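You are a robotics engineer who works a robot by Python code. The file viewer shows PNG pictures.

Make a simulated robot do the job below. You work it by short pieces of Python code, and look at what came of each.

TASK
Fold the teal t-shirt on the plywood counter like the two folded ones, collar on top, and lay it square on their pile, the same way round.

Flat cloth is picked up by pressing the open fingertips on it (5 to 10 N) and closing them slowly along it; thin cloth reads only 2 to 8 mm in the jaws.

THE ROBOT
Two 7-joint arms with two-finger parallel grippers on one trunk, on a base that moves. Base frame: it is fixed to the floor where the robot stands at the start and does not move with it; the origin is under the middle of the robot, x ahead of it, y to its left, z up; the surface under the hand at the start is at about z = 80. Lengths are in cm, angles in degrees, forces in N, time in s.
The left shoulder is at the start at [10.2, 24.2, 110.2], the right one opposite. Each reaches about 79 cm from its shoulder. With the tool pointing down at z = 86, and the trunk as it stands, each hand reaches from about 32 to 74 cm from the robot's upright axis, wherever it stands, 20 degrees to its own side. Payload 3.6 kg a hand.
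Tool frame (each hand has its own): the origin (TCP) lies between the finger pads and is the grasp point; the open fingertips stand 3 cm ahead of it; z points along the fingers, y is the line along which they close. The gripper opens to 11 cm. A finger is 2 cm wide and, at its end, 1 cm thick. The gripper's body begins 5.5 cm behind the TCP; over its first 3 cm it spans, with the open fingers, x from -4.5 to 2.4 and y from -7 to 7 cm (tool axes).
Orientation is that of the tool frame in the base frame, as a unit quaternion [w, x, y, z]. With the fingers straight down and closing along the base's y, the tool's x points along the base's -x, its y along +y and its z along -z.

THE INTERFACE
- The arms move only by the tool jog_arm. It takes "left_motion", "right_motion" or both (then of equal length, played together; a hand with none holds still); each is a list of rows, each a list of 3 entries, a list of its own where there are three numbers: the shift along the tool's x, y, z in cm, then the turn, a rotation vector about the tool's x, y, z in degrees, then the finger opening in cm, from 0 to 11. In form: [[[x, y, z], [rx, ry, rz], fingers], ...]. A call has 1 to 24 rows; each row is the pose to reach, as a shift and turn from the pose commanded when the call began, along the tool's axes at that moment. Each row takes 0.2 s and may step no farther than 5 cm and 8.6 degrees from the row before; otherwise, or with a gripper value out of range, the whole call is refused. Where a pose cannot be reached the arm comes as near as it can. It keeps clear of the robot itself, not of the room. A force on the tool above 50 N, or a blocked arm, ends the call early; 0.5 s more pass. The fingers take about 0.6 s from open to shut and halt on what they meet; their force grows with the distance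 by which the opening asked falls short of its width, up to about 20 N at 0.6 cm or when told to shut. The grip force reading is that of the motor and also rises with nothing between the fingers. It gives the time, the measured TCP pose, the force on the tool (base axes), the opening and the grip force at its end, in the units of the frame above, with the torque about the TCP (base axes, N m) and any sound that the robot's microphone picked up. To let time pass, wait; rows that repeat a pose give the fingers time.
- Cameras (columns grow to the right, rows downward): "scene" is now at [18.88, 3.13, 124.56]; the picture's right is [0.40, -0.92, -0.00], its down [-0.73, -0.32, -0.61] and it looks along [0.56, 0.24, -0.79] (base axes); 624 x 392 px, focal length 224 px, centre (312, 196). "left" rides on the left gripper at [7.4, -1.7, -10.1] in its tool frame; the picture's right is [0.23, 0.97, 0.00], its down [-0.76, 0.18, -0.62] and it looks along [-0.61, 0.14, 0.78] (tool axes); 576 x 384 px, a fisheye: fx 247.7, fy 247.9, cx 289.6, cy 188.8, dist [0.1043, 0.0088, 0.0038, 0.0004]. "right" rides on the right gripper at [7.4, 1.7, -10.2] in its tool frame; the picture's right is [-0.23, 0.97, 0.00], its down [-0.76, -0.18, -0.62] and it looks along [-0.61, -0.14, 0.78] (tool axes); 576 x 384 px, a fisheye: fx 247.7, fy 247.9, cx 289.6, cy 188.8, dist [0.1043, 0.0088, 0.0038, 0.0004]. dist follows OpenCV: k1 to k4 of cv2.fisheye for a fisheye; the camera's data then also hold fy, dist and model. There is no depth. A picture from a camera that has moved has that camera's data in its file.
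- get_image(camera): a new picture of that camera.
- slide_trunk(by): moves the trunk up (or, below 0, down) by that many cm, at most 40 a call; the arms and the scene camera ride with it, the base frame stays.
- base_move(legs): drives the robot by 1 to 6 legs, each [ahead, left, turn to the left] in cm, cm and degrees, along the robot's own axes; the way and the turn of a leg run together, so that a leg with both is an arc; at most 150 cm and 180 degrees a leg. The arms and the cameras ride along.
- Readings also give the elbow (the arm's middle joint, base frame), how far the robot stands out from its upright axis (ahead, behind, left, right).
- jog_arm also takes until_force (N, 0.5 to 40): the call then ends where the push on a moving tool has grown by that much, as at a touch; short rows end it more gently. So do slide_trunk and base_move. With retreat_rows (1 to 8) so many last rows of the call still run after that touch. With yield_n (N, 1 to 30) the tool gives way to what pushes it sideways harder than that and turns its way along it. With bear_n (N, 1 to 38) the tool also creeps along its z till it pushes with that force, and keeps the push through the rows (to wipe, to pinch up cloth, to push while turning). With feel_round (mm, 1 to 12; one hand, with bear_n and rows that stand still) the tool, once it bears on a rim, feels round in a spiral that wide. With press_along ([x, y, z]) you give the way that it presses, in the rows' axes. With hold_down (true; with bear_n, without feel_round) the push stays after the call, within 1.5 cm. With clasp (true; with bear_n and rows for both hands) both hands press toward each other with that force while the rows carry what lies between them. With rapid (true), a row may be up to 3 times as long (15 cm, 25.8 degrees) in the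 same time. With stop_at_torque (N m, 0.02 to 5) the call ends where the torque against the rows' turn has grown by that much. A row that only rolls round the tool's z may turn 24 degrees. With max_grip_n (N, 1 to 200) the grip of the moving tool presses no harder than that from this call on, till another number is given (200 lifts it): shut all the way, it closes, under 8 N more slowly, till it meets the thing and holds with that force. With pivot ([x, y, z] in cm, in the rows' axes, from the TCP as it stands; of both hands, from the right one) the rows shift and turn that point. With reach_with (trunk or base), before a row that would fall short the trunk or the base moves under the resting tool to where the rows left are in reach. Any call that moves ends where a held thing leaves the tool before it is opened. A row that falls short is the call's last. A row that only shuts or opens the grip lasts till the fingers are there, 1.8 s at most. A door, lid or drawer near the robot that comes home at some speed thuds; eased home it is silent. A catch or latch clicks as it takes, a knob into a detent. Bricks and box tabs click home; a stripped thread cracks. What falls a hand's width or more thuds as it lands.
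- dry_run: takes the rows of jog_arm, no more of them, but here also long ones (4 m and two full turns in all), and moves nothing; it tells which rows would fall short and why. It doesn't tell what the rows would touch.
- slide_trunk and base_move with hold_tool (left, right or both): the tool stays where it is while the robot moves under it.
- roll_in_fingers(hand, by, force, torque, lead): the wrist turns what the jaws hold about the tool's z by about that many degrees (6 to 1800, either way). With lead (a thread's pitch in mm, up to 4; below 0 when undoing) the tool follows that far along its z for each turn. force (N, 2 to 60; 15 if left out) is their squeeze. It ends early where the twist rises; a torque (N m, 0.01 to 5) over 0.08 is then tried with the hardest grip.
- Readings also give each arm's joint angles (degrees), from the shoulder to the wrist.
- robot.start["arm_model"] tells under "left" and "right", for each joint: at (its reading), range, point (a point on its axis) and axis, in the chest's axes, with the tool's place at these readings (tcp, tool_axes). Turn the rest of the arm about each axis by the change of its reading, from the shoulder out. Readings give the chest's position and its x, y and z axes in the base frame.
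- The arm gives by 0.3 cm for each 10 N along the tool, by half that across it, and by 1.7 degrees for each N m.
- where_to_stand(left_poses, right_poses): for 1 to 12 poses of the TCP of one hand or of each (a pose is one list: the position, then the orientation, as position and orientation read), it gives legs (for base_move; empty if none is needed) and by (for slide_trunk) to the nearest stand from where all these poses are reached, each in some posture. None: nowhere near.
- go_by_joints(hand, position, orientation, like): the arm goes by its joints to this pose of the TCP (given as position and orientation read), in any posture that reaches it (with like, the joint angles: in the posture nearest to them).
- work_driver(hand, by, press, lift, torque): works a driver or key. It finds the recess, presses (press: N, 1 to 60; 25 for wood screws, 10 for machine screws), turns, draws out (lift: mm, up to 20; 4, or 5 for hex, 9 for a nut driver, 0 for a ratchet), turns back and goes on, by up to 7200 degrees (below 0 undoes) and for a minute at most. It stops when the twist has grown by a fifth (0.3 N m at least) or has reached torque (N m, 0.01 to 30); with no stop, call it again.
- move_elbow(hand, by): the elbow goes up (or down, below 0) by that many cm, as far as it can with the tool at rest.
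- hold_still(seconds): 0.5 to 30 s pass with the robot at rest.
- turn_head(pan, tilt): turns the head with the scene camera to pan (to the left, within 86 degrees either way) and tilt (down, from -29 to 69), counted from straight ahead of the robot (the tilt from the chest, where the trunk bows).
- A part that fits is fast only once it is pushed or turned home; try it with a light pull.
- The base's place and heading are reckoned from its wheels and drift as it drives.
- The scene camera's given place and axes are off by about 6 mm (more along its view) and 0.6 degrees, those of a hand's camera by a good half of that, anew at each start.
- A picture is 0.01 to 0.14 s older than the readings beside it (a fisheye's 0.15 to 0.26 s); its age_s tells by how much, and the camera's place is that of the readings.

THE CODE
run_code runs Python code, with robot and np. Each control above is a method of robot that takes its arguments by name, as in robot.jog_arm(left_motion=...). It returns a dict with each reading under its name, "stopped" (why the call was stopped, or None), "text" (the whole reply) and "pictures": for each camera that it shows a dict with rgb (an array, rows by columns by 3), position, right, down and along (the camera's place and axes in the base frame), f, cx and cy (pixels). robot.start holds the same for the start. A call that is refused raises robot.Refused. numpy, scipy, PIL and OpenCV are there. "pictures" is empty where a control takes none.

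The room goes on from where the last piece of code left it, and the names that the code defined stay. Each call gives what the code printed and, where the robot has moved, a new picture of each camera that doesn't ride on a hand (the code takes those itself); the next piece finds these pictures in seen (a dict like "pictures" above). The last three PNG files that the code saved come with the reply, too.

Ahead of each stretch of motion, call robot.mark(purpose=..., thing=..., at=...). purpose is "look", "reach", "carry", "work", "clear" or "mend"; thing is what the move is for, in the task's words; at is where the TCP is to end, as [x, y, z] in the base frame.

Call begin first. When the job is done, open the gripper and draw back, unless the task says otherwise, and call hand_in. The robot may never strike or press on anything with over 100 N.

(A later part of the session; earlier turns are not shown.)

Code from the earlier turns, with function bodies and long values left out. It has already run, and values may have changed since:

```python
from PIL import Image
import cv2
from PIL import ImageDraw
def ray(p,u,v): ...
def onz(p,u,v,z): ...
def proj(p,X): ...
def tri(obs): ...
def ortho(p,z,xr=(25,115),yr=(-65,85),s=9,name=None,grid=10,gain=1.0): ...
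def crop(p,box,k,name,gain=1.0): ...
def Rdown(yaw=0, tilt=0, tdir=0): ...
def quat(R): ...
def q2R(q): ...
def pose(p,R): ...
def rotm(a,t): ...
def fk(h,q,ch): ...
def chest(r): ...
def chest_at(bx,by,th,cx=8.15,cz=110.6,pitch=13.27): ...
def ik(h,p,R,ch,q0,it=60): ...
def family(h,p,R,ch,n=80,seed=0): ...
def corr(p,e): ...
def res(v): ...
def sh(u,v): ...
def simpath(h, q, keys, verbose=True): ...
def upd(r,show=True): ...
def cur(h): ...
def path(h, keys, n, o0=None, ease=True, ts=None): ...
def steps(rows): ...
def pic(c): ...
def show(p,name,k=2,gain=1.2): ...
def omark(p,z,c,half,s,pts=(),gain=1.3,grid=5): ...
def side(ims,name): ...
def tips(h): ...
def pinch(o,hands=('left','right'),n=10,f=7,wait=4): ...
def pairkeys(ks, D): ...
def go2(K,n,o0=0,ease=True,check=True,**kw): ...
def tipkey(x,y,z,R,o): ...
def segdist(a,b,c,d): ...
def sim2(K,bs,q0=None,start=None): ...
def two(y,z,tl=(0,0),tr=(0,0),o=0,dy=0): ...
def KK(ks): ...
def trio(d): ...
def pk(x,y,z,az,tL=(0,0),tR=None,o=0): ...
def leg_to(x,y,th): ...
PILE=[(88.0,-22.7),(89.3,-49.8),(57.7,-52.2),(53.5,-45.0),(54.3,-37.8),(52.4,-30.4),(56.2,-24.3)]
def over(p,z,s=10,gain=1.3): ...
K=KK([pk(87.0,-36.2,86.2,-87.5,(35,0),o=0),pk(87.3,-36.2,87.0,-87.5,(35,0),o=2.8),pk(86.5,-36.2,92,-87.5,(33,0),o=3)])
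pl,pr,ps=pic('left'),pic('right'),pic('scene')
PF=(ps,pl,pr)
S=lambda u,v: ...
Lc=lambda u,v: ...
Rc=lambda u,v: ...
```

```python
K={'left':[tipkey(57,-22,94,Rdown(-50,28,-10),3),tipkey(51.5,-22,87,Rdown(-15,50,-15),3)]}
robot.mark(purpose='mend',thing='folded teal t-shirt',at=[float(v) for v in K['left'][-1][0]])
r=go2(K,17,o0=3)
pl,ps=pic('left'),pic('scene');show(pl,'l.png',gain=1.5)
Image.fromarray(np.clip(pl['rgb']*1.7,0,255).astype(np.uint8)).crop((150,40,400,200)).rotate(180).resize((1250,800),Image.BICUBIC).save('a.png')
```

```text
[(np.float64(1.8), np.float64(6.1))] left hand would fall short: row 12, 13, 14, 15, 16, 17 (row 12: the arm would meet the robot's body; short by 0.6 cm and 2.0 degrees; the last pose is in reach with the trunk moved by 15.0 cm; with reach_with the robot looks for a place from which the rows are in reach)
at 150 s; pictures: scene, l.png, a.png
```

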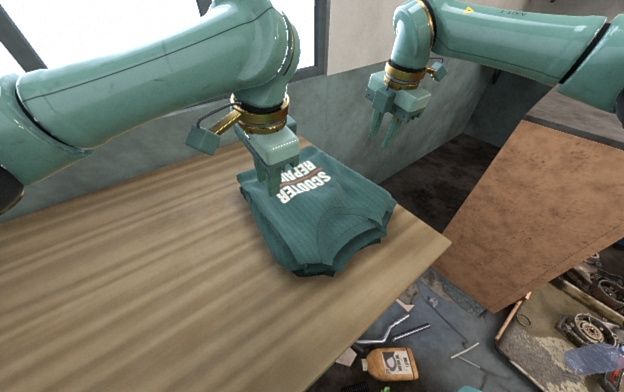

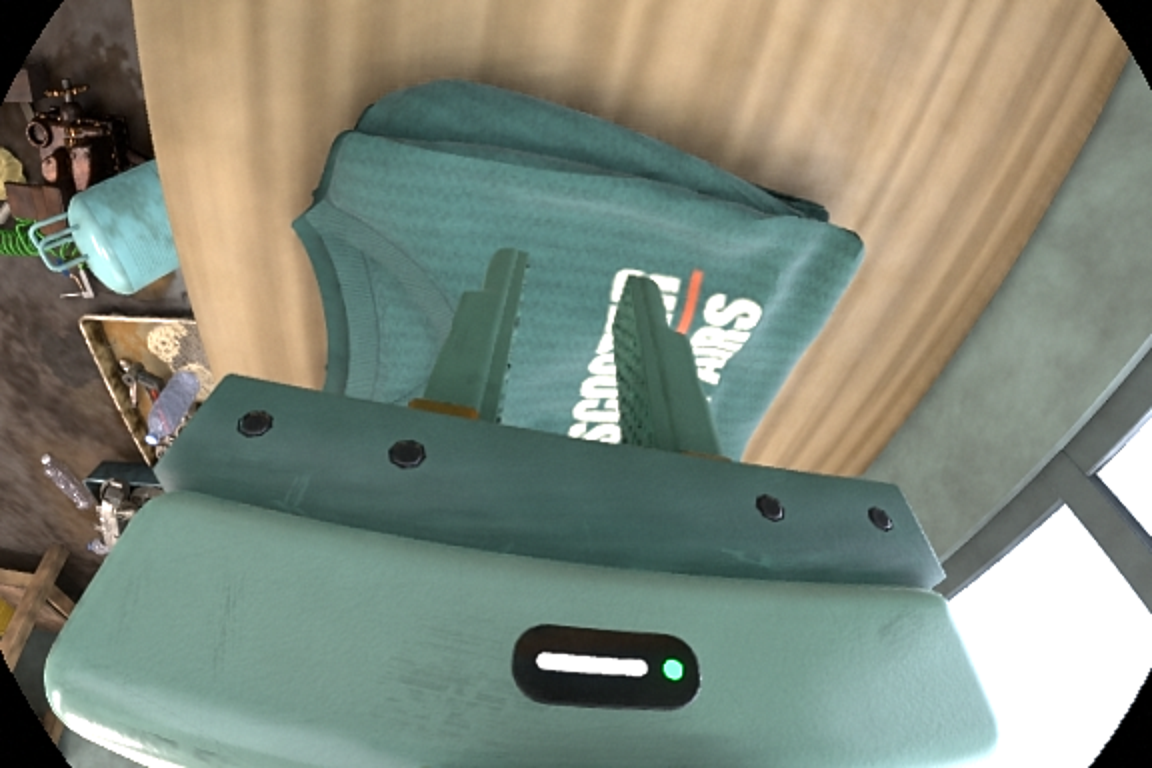

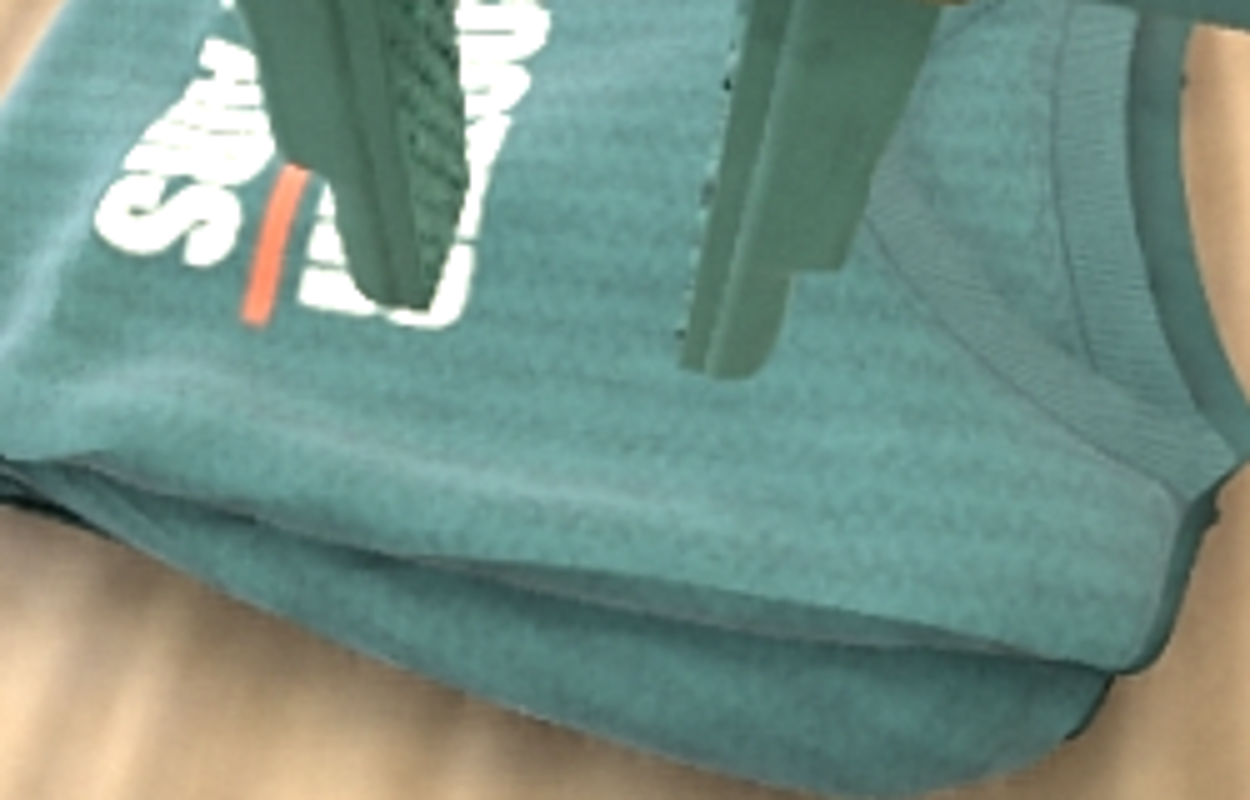

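```python
K={'left':[tipkey(51,-23,93,Rdown(-50,28,-10),3),tipkey(52,-22,87,Rdown(-15,50,-15),3)]}
robot.mark(purpose='mend',thing='folded teal t-shirt',at=[float(v) for v in K['left'][-1][0]])
upd(robot.base_move(legs=[[-12,-5,0]]))
r=go2(K,17,o0=3)
pl,ps,pr=pic('left'),pic('scene'),pic('right');show(pl,'l.png',gain=1.5);show(ps,'s.png',gain=1.3)
Image.fromarray(np.clip(pl['rgb']*1.7,0,255).astype(np.uint8)).crop((150,40,400,200)).rotate(180).resize((1250,800),Image.BICUBIC).save('a.png')
```

```text
t 151.6 stopped None base [6.35, -3.87, -21.6] out [67.0, 32.0, 31.0, 50.0] chest [13.47, -6.69, 111.7]
  left [52.4, -23.83, 101.65] F [0.0, 0.0, -0.1] open 2.86 gf 0.1 el [53.38, 4.11, 113.8] q [105.9, 6.3, -77.3, 87.2, 133.7, -132.7, 62.2]
  right [53.52, -51.91, 101.45] F [-0.7, -0.5, -0.3] open 3.08 gf 0.1 el [22.41, -56.01, 117.9] q [118.8, 41.1, -99.9, 77.1, -112.8, 104.1, 68.9]
[(np.float64(1.0), np.float64(6.1))] every row is in reach
t 155.2 stopped None base [6.34, -3.87, -21.6] out [67.0, 32.0, 32.0, 49.0] chest [13.51, -6.71, 111.71]
  left [49.81, -21.42, 88.86] F [0.1, -0.1, -0.5] open 2.86 gf 0.0 el [53.39, 3.91, 109.21] q [100.4, 5.8, -108.2, 117.7, 81.9, -127.0, 166.6]
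  right [53.61, -51.91, 101.39] F [-0.2, -0.4, -0.4] open 3.08 gf 0.0 el [22.41, -55.91, 117.88] q [118.7, 41.0, -99.9, 77.1, -112.8, 104.0, 68.9]
at 155 s; pictures: scene, l.png, s.png, a.png
```

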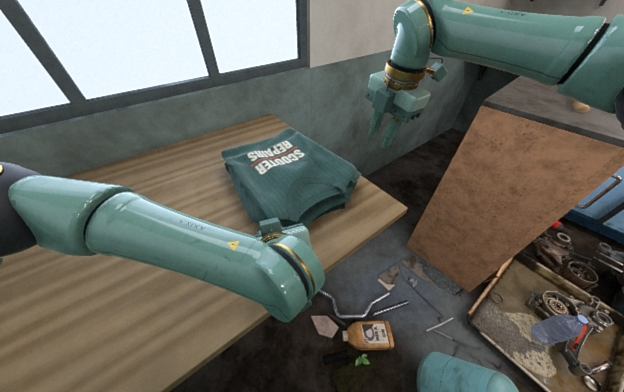

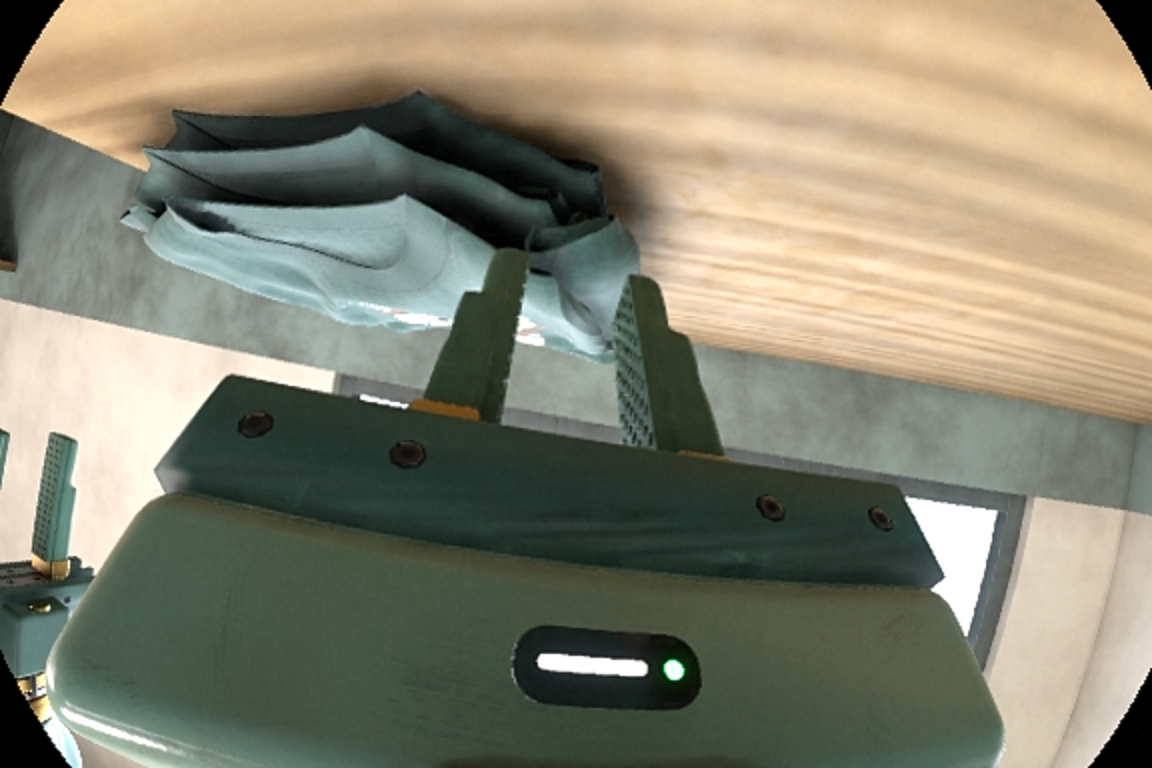

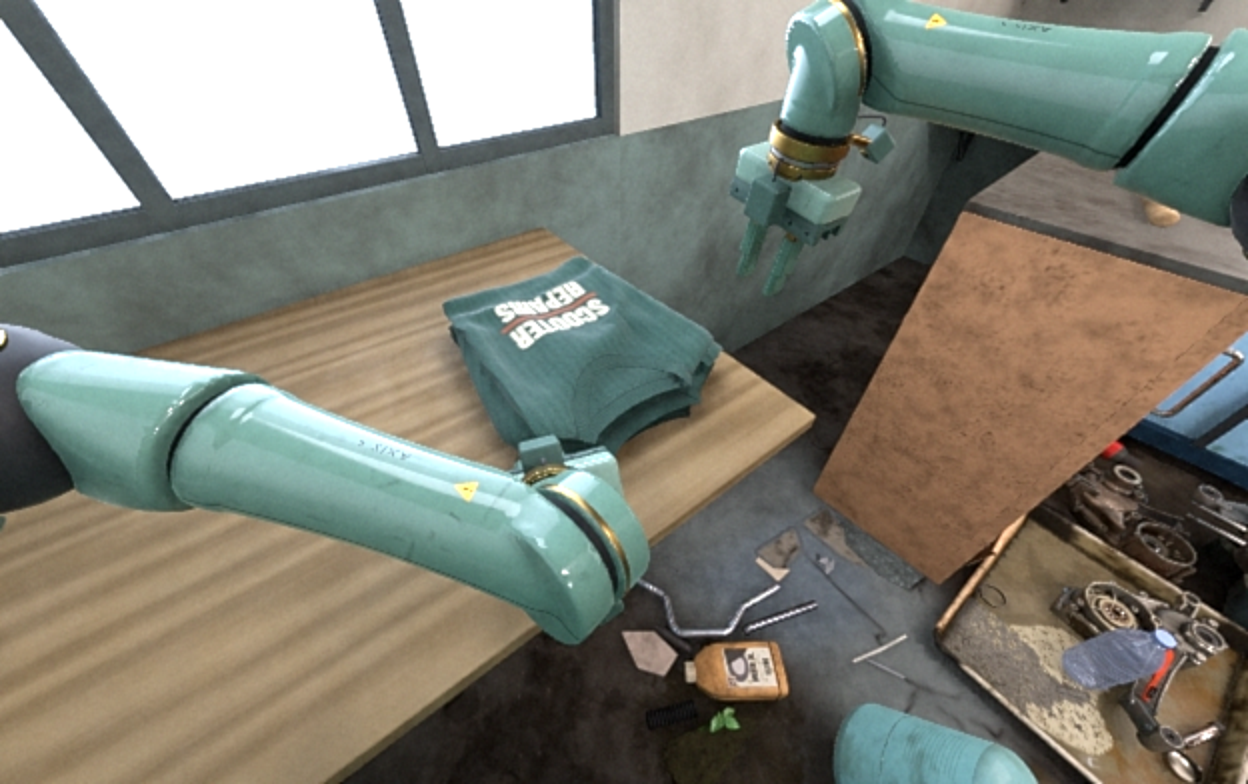

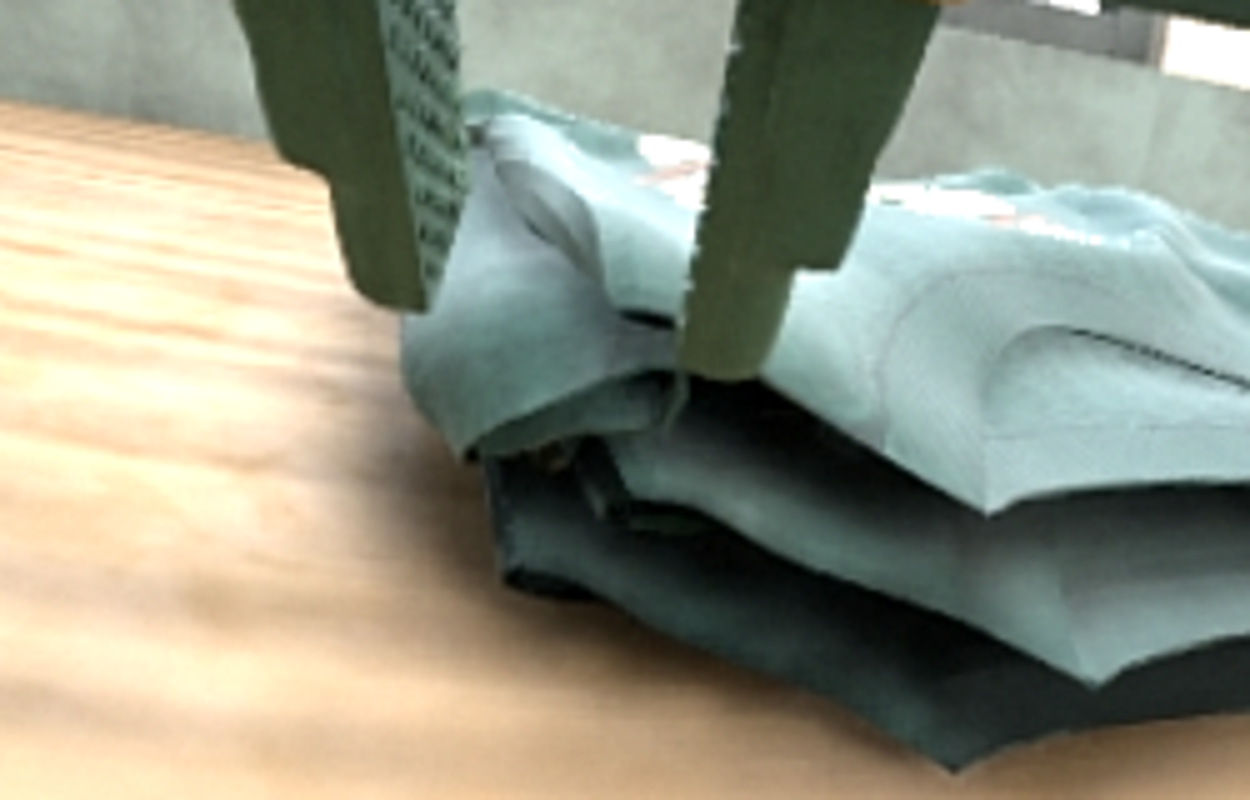

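```python
PG=pl
G=lambda u,v:(PG,400-u/5,200-v/5)
for n_,o in {'neck':[G(988,515),Lc(135,495),S(570,672)],'pile neck':[G(1095,688),Lc(97,523),S(648,712)],'shoulder':[G(620,315),Lc(265,247),S(345,655)],'hem corner':[G(470,460),Lc(345,160),S(265,700)],'flap inner':[G(683,375),S(395,662)],'flap inner low':[G(668,425),S(385,680)],'pile shoulder':[G(605,520),S(385,725)]}.items(): print(n_,tri(o))
print(PG['position'])
# front view of the corner, on the upright plane x = 58
ys=np.arange(-17,-40,-1/45);zs=np.arange(89,79,-1/45);Y,Z=np.meshgrid(ys,zs)
uv=proj(PG,np.stack([np.full_like(Y,57.5),Y,Z],-1)).astype(np.float32)
im=Image.fromarray(np.clip(255*(cv2.remap(PG['rgb'],uv[...,0],uv[...,1],cv2.INTER_CUBIC)/255.)**0.6*1.15,0,255).astype(np.uint8));d=ImageDraw.Draw(im,'RGBA')
for y in range(-17,-40,-1): d.line([((-17-y)*45,0),((-17-y)*45,450)],fill=(255,255,0,40));d.text(((-17-y)*45+2,2),str(y),fill=(255,0,0,255))
for z in range(80,89): d.line([(0,(89-z)*45),(1100,(89-z)*45)],fill=(255,255,0,40));d.text((2,(89-z)*45),str(z),fill=(255,0,0,255))
im.save('a.png')
```

```text
neck (array([ 53.6 , -29.38,  83.76]), [array([0.7, 2.1]), array([ 1.6, -1.1]), array([1.4, 0.5])])
pile neck (array([ 52.07, -31.14,  81.7 ]), [array([-0.5,  2.4]), array([ 1.6, -0.6]), array([0.8, 1.1])])
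shoulder (array([ 56.6 , -23.75,  85.55]), [array([0.2, 2.9]), array([ 3. , -0.5]), array([1.5, 1.4])])
hem corner (array([ 57.58, -22.09,  82.71]), [array([-3.4,  6. ]), array([ 6.2, -5.6]), array([3.8, 2.4])])
flap inner (array([ 56.58, -25.04,  84.44]), [array([ 0.2, -0. ]), array([ 0.1, -0. ])])
flap inner low (array([ 56.68, -24.86,  83.49]), [array([1.5, 0. ]), array([ 0.6, -0.3])])
pile shoulder (array([ 56.25, -24.27,  81.88]), [array([-1.6, -0. ]), array([-0.6,  0.3])])
[ 36.97 -19.58  90.04]
at 155 s; pictures: a.png
```

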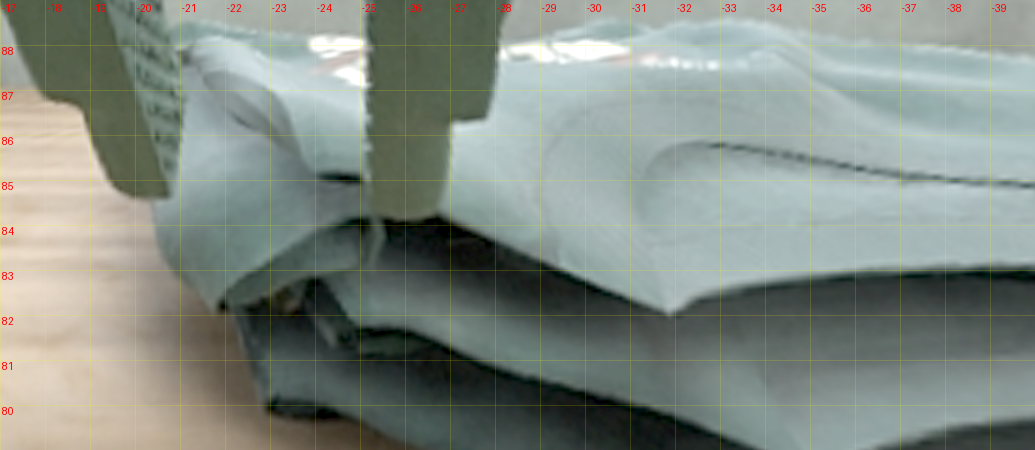

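```python
RF=Rdown(-25,52,-25);fw=np.array([np.cos(np.radians(-25)),np.sin(np.radians(-25))])
c=np.array([57.8,-25.1])
K={'left':[tipkey(*(c-4.2*fw),84.4,RF,3),tipkey(*(c-2.2*fw),83.6,RF,3),tipkey(*c,83.5,RF,3)]}
robot.mark(purpose='mend',thing='folded teal t-shirt',at=[float(v) for v in K['left'][-1][0]])
r=go2(K,10,o0=3,until_force=4)
def front(p,name):
    Image.fromarray(np.clip(255*(p['rgb']/255.)**0.7*1.25,0,255).astype(np.uint8)).crop((140,30,400,200)).rotate(180).resize((1300,850),Image.BICUBIC).save(name)
pl,pr=pic('left'),pic('right');front(pl,'a.png');show(pr,'r.png',gain=1.3)
```

```text
[(np.float64(1.3), np.float64(2.2))] every row is in reach
t 158.3 stopped stopped in row 8 (left hand): the force on the tool changed by as much as was asked; the commanded pose now lies on the row's line, as far along as the tool got base [6.35, -3.87, -21.6] out [67.0, 32.0, 34.0, 49.0] chest [13.49, -6.71, 111.71]
  left [53.29, -22.96, 85.54] F [0.1, -0.1, -0.2] open 2.86 gf 0.1 el [53.99, 6.5, 106.89] q [96.4, 10.6, -111.4, 113.1, 59.2, -107.6, 146.4]
  right [53.59, -51.91, 101.4] F [-0.5, -0.6, -0.2] open 3.08 gf 0.1 el [22.41, -55.91, 117.88] q [118.7, 41.0, -99.9, 77.1, -112.8, 104.0, 68.9]
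at 159 s; pictures: scene, a.png, r.png
```

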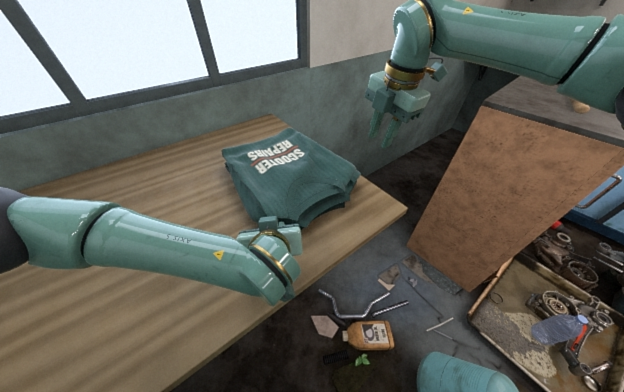

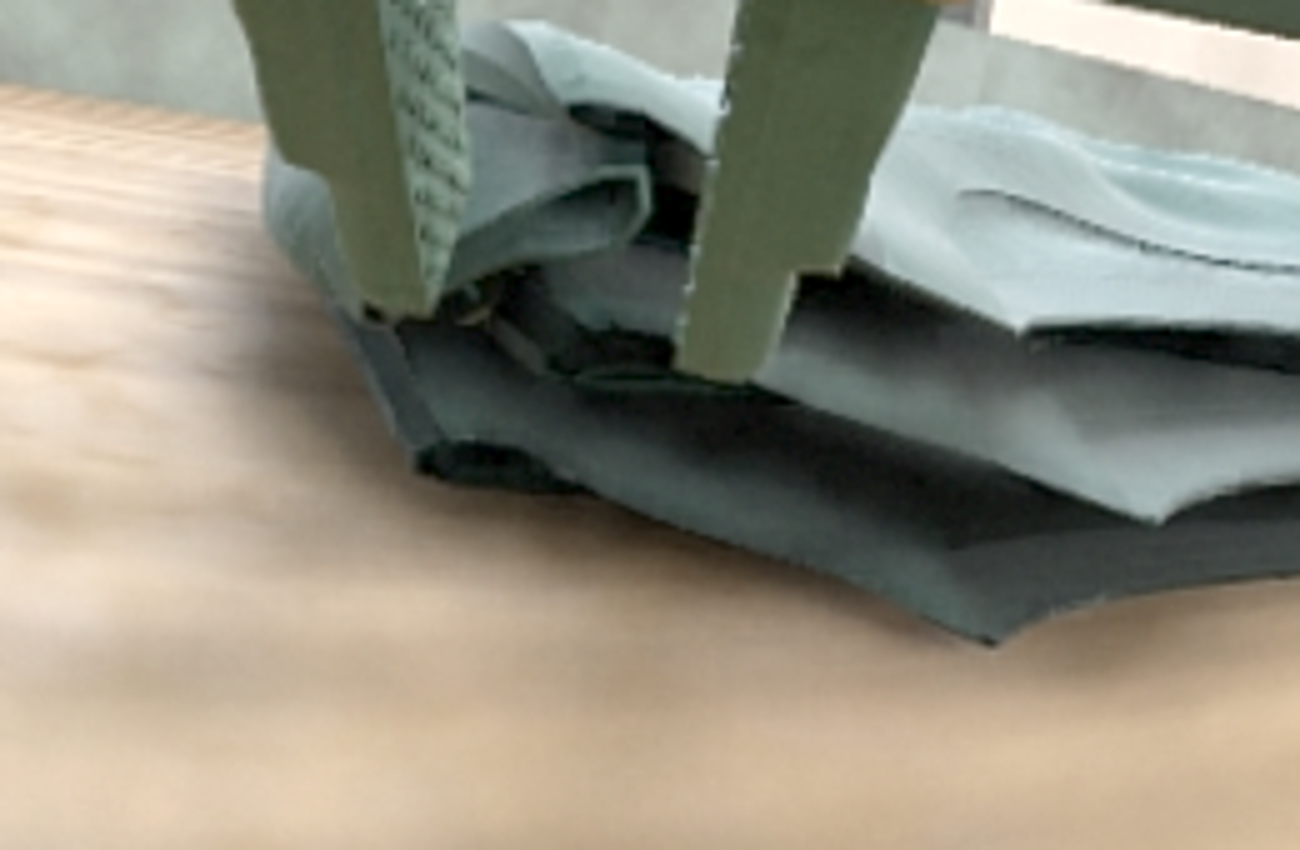

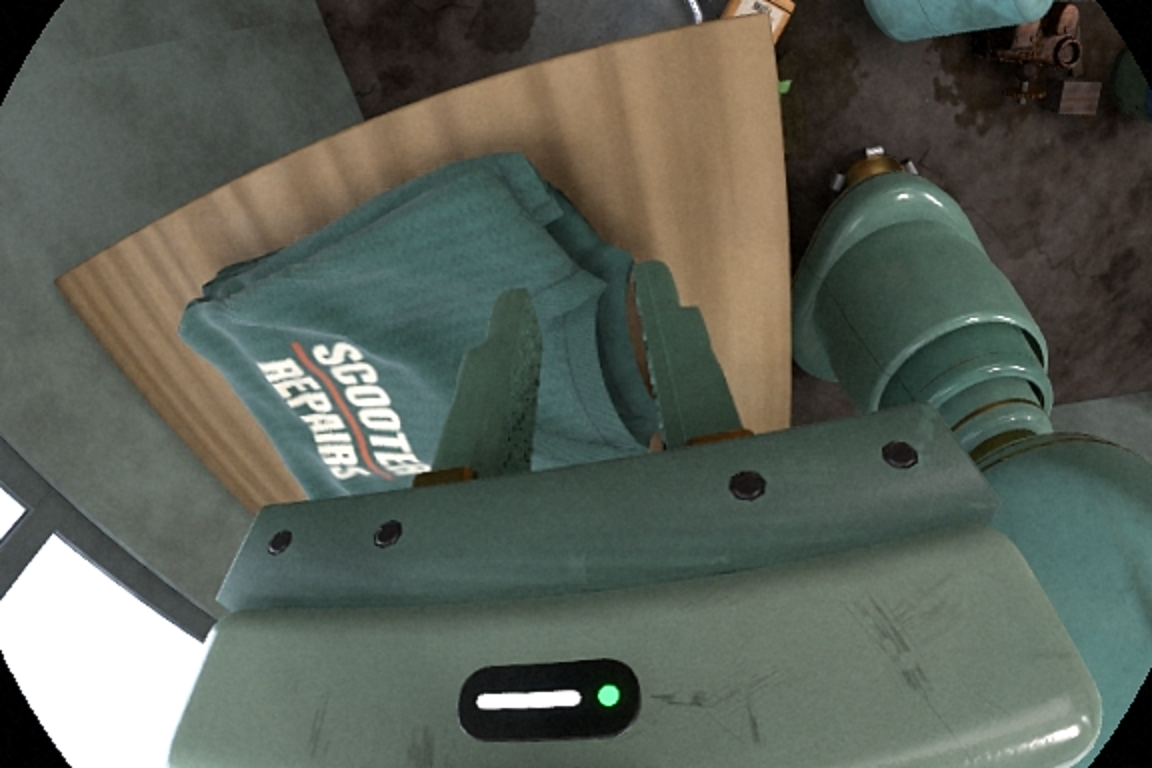

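```python
RS=Rdown(-115,68,-25)
def spat(x,y,z,R=RS,o=11,sg=-1): return (np.array([x,y,z])-3*R[:,2]-sg*(o/2+1)*R[:,1],R,o)
K={'left':[tipkey(52,-21.8,87,Rdown(-50,57,-25),4.5),tipkey(52.5,-21.8,90.3,Rdown(-95,64,-25),9.5),spat(54.6,-22.8,84.2)]}
robot.mark(purpose='mend',thing='folded teal t-shirt',at=[float(v) for v in K['left'][-1][0]])
r=go2(K,20,o0=3,ts=[0,6,14,21])
pl=pic('left');show(pl,'l.png',gain=1.5);print(pl['position'])
p,R=cur('left');print(p+3*R[:,2]-6.5*R[:,1])
```

```text
[(np.float64(1.3), np.float64(7.3))] every row is in reach
t 163.2 stopped None base [6.34, -3.87, -21.6] out [67.0, 32.0, 31.0, 50.0] chest [13.49, -6.73, 111.75]
  left [54.25, -22.66, 91.39] F [-0.5, 0.0, -0.2] open 10.96 gf 0.0 el [51.98, 2.0, 117.31] q [116.8, 0.6, -128.5, 118.5, 61.1, -111.0, 80.6]
  right [53.6, -51.93, 101.38] F [-0.2, -0.1, -0.4] open 3.08 gf 0.0 el [22.41, -55.91, 117.88] q [118.6, 41.0, -99.9, 77.1, -112.8, 104.0, 69.0]
[ 47.96 -11.58  93.97]
[ 54.59 -22.8   84.24]
at 163 s; pictures: scene, l.png
```

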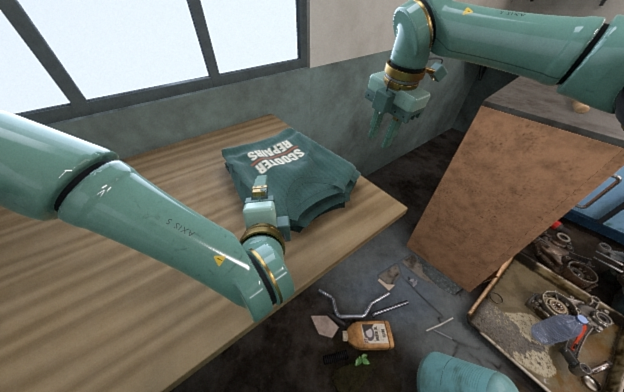

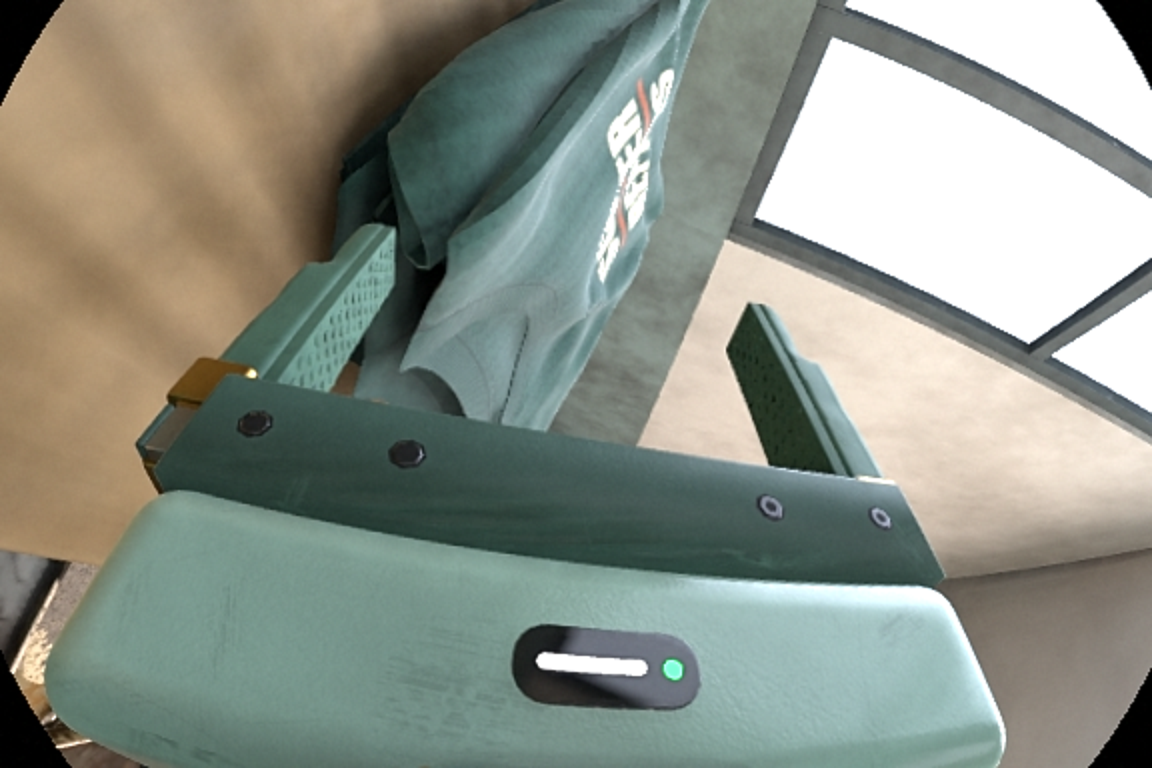

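```python
PHH=pl
im=Image.fromarray(np.clip(255*(pl['rgb']/255.)**0.7*1.25,0,255).astype(np.uint8)).crop((160,80,260,200)).resize((800,960),Image.BICUBIC);d=ImageDraw.Draw(im)
p,R=cur('left')
for a in (-1,1):
  for b in (5.5,6.5):
    u,v=(proj(pl,p+R@[a,-b,3])-[160,80])*8;d.ellipse([u-4,v-4,u+4,v+4],outline=(255,0,0))
for X in ((56.6,-25.0,84.4),(56.7,-24.9,83.5),(56.6,-23.75,85.55),(53.6,-29.4,83.8)):
    u,v=(proj(pl,X)-[160,80])*8;d.ellipse([u-4,v-4,u+4,v+4],outline=(255,255,0))
im.save('a.png')
print(tri([G(988,515),(pl,200,186)]),tri([G(620,315),(pl,225,120)]),tri([G(683,375),(pl,212.5,134)]))
```

```text
(array([ 54.03, -29.81,  83.57]), [array([-1.2,  1.6]), array([-1.6, -1. ])]) (array([ 57.13, -24.01,  85.32]), [array([-1.2,  1.4]), array([-2. , -1.3])]) (array([ 56.34, -25.04,  84.61]), [array([-0.9,  1. ]), array([-1.3, -0.9])])
at 163 s; pictures: a.png
```

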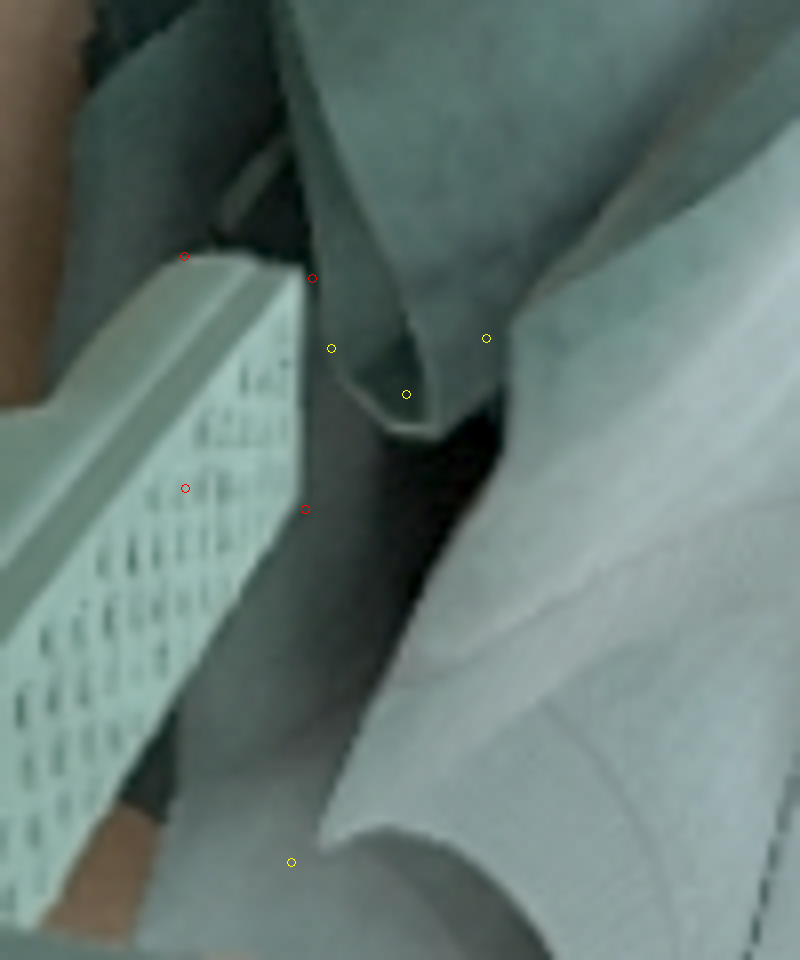

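```python
robot.mark(purpose='mend',thing='folded teal t-shirt',at=[float(v) for v in spat(57.8,-24.5,83.6)[0]])
K={'left':[spat(56.0,-23.7,84.05),spat(57.7,-24.5,84.0),spat(57.9,-24.6,83.0)]}
r=go2(K,10,o0=11,ts=[0,3,6.5,10],ease=False,until_force=2)
def lowedge():
    p,R=cur('left');return p+3*R[:,2]-6.5*R[:,1]
print(lowedge())
def sidev(p,name): Image.fromarray(np.clip(255*(p['rgb']/255.)**0.7*1.25,0,255).astype(np.uint8)).crop((120,0,340,220)).rotate(90).resize((990,990),Image.BICUBIC).save(name)
pl=pic('left');sidev(pl,'a.png')
```

```text
[(np.float64(0.7), np.float64(0.1))] every row is in reach
t 165.8 stopped stopped in row 10 (left hand): the force on the tool changed by as much as was asked; the commanded pose now lies on the row's line, as far along as the tool got base [6.34, -3.87, -21.6] out [67.0, 32.0, 31.0, 49.0] chest [13.47, -6.7, 111.76]
  left [57.53, -24.48, 90.96] F [-0.5, 0.0, 1.0] open 10.94 gf 0.0 el [52.7, 2.91, 115.79] q [113.9, 2.9, -127.0, 111.0, 54.6, -103.1, 71.2]
  right [53.59, -51.9, 101.39] F [-0.1, -0.1, -0.4] open 3.08 gf 0.0 el [22.41, -55.91, 117.88] q [118.6, 41.0, -99.9, 77.1, -112.8, 104.0, 69.0]
[ 57.87 -24.62  83.81]
at 166 s; pictures: scene, a.png
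```

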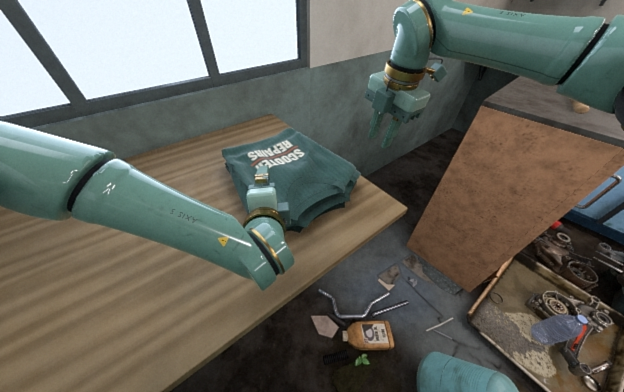

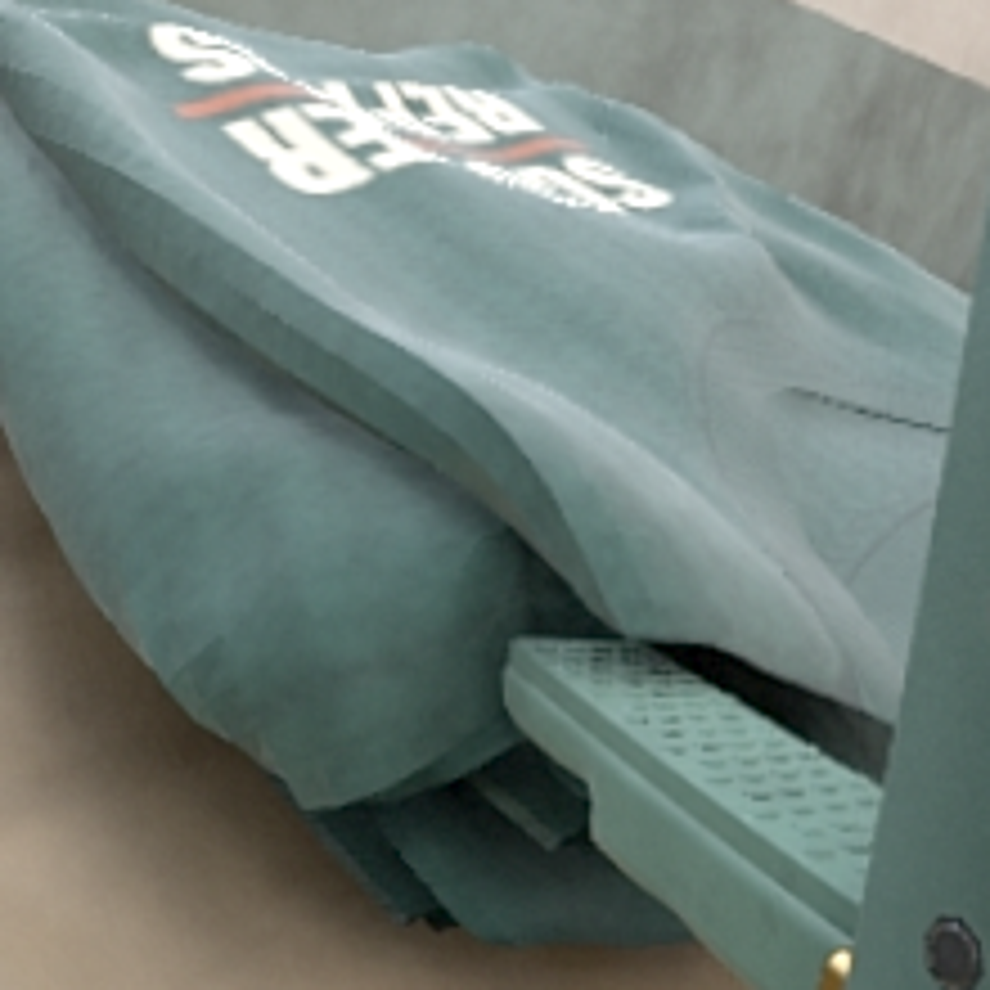

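```python
def drag(h,d,n,f=3,wait=2):
    p,R=cur(h);o=11 if h=='left' else 0
    rows=[[[0,0,0],[0,0,0],o]]*wait+[[[float(v) for v in R.T@(np.array(d)*(i+1)/n)],[0,0,0],o] for i in range(n)]
    return upd(robot.jog_arm(**{h+'_motion':rows},bear_n=f,press_along=[float(v) for v in R.T@[0,0,-1.]]))
robot.mark(purpose='mend',thing='folded teal t-shirt',at=[58.3,-30.5,91.0])
r=drag('left',[0.6,-3,0],7);print(lowedge())
pl=pic('left');sidev(pl,'a.png');ps=pic('scene');crop(ps,(205,110,375,250),6,'s.png',1.5)
```

```text
t 168.3 stopped None base [6.34, -3.87, -21.6] out [67.0, 32.0, 31.0, 49.0] chest [13.46, -6.68, 111.78]
  left [58.09, -27.36, 90.96] F [-1.2, 2.0, 3.0] open 10.9 gf 0.1 el [51.98, 1.2, 115.21] q [112.7, -0.5, -125.3, 104.1, 55.0, -99.3, 66.9]
  right [53.57, -51.9, 101.41] F [-0.2, 0.0, -0.6] open 3.08 gf 0.1 el [22.41, -55.91, 117.88] q [118.6, 41.0, -99.9, 77.1, -112.8, 104.0, 69.0]
[ 58.4  -27.48  83.81]
at 168 s; pictures: scene, a.png, s.png
```

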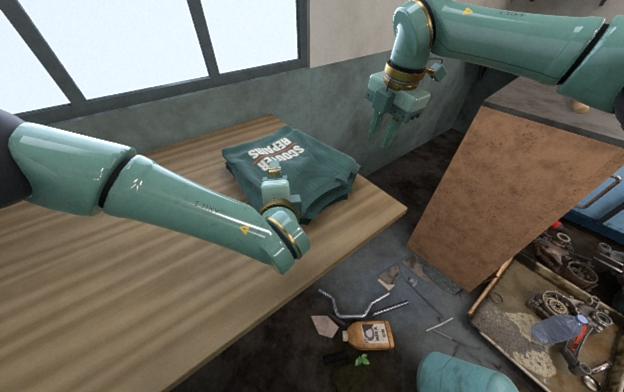

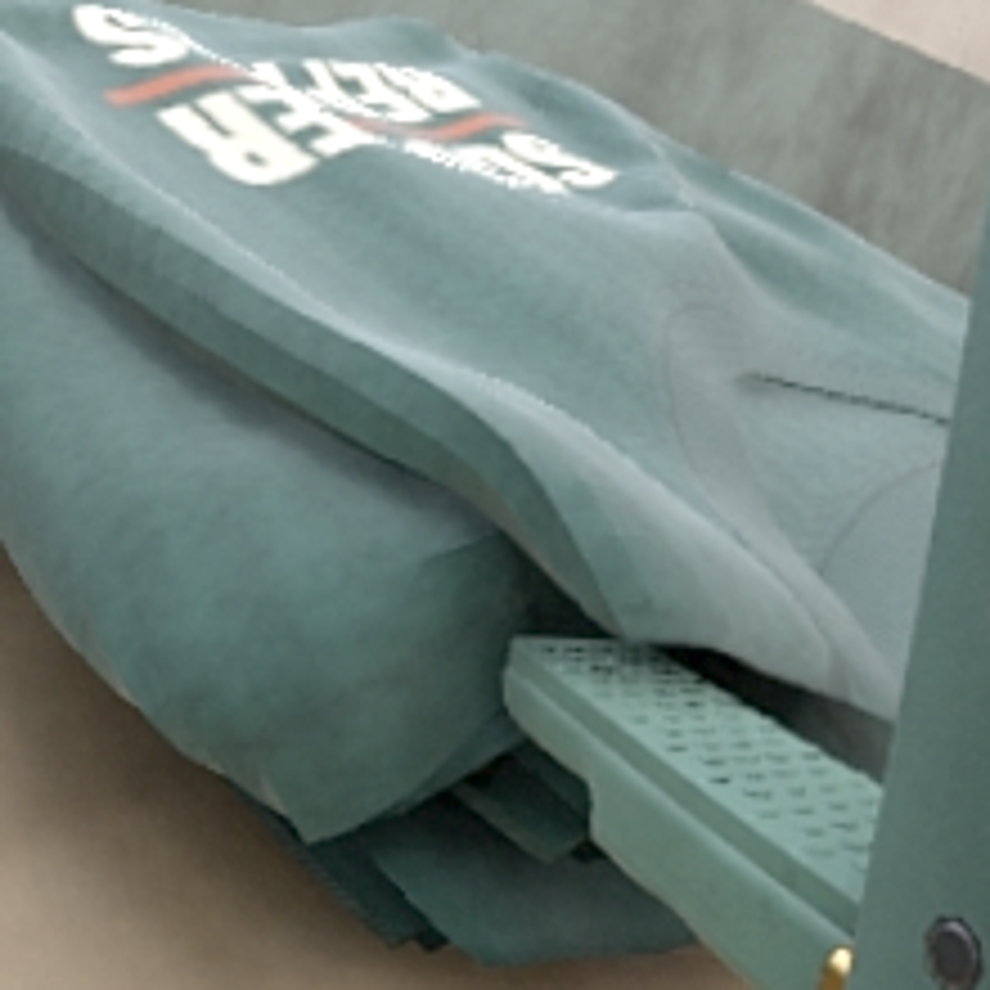

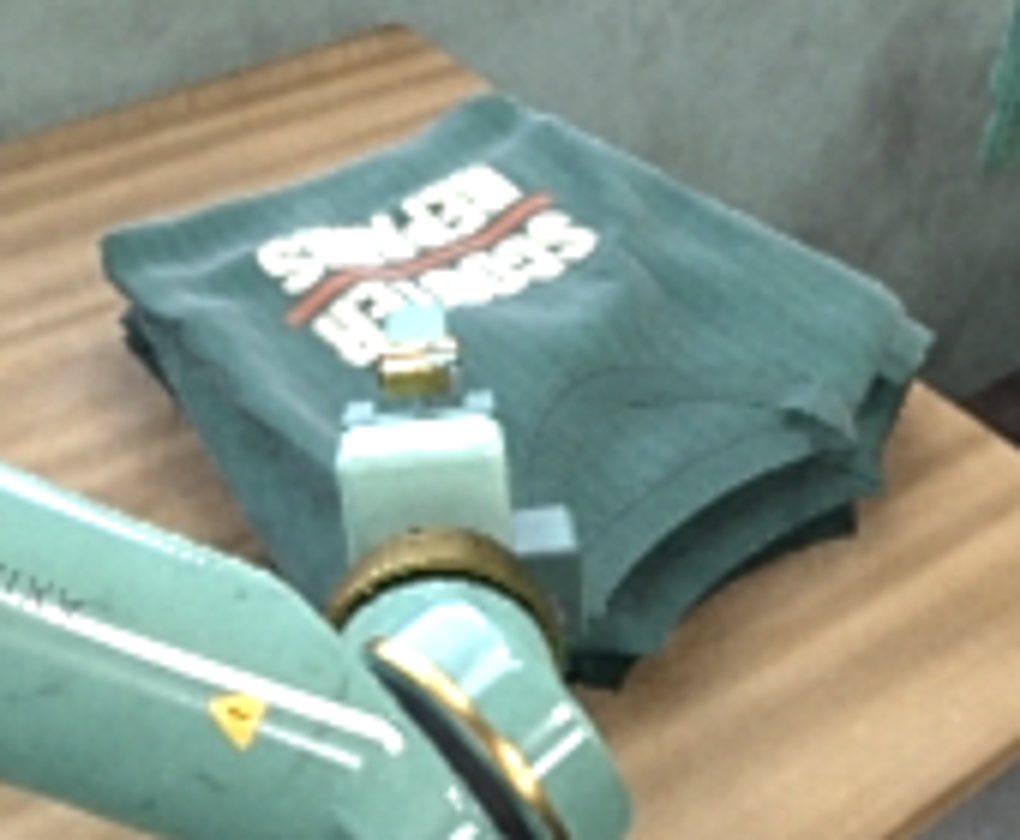

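```python
PR0=pr;pr=pic('right');PRB=pr
def over2(p,z,s=13,gain=1.4,xr=(46,95),yr=(-62,-26)):
    im=ortho(p,z,xr=xr,yr=yr,s=s,grid=5,gain=gain);d=ImageDraw.Draw(im)
    q=[((yr[1]-y)*s,(xr[1]-x)*s) for x,y in PILE];d.line(q+q[:1],fill=(255,0,0));return im
side([over2(PR0,83.8),over2(pr,83.8)],'a.png')
g0=cv2.cvtColor(np.array(ortho(PR0,85,xr=(46,95),yr=(-62,-26),s=10,grid=0)),cv2.COLOR_RGB2GRAY);g1=cv2.cvtColor(np.array(ortho(pr,85,xr=(46,95),yr=(-62,-26),s=10,grid=0)),cv2.COLOR_RGB2GRAY)
crop(pr,(200,50,340,170),8,'r.png',1.6)
```

```text
at 168 s; pictures: a.png, r.png
```

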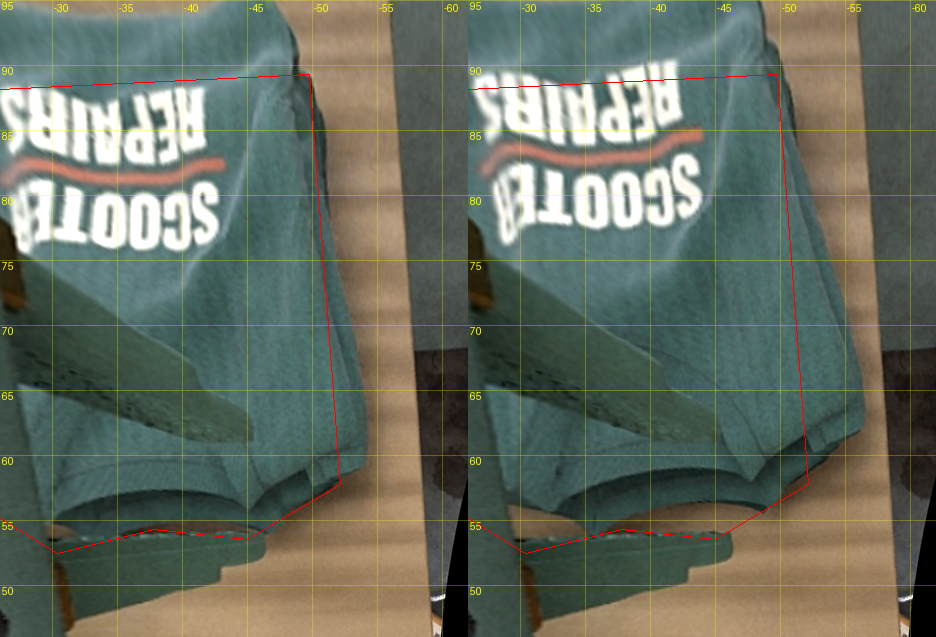

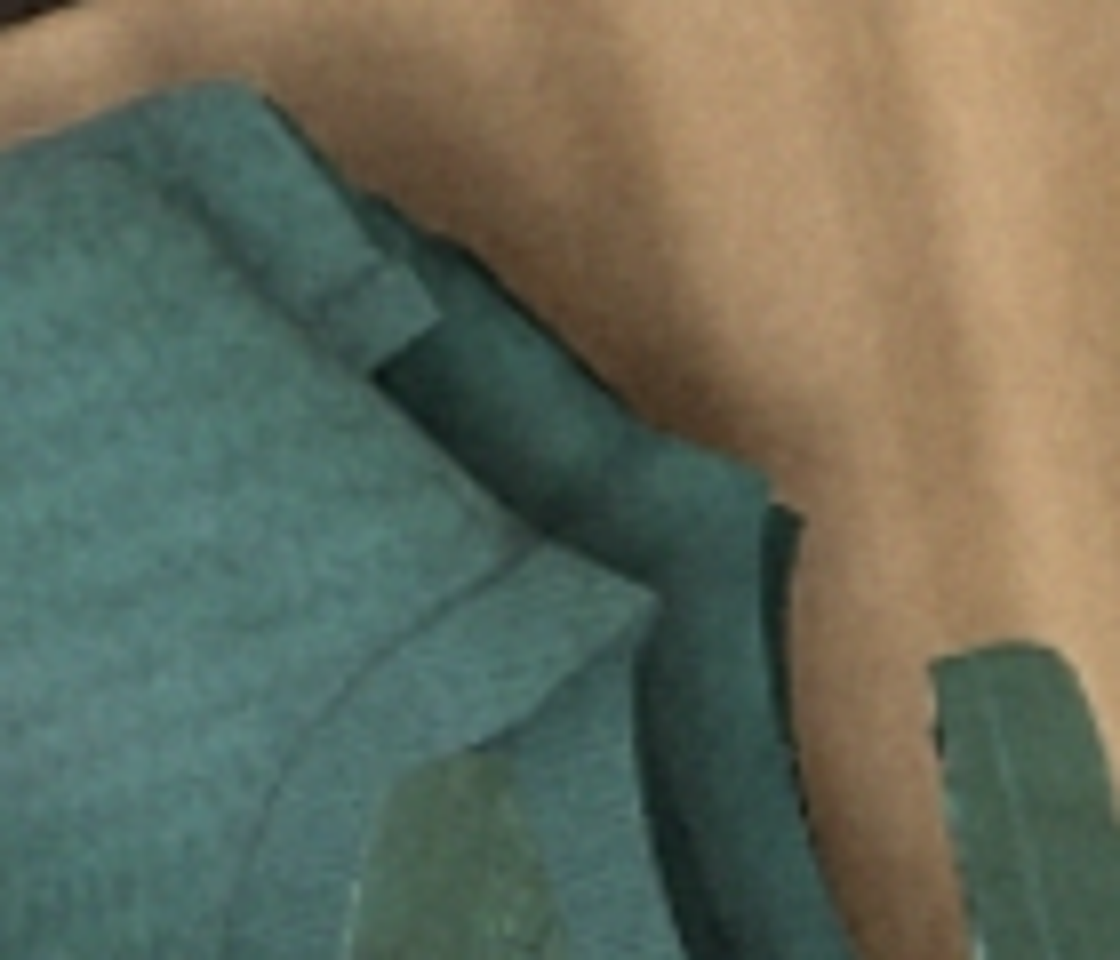

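```python
RSR=Rdown(120,66,30)
def spatR(x,y,z): return spat(x,y,z,R=RSR,sg=1)
K={'right':[tipkey(56,-55,95,Rdown(108,42,25),8),spatR(59.0,-54.5,86.2),spatR(61.0,-53.35,84.7)]}
robot.mark(purpose='mend',thing='pile of folded t-shirts',at=[float(v) for v in spatR(61.0,-53.35,83.8)[0]])
r=go2(K,17,o0=3,ts=[0,9,17,22])
def lowedgeR():
    p,R=cur('right');return p+3*R[:,2]+6.5*R[:,1]
def sidevR(p,name): Image.fromarray(np.clip(255*(p['rgb']/255.)**0.7*1.25,0,255).astype(np.uint8)).crop((240,0,460,220)).rotate(-90).resize((990,990),Image.BICUBIC).save(name)
print(lowedgeR());pr=pic('right');sidevR(pr,'r.png');ps=pic('scene');crop(ps,(205,110,405,250),6,'s.png',1.5)
```

```text
[(np.float64(1.5), np.float64(6.7))] every row is in reach
t 172.1 stopped None base [6.34, -3.87, -21.6] out [73.0, 32.0, 31.0, 53.0] chest [13.46, -6.68, 111.78]
  left [58.09, -27.36, 90.96] F [-1.8, 2.0, 3.2] open 10.9 gf 0.0 el [51.98, 1.2, 115.21] q [112.7, -0.5, -125.4, 104.1, 54.9, -99.3, 66.9]
  right [60.88, -53.48, 91.81] F [0.0, 0.2, 0.2] open 10.79 gf 0.1 el [17.39, -57.61, 101.8] q [74.3, 48.8, -64.3, 70.6, -66.7, 45.2, 16.5]
[ 60.97 -53.46  84.65]
at 172 s; pictures: scene, r.png, s.png
```

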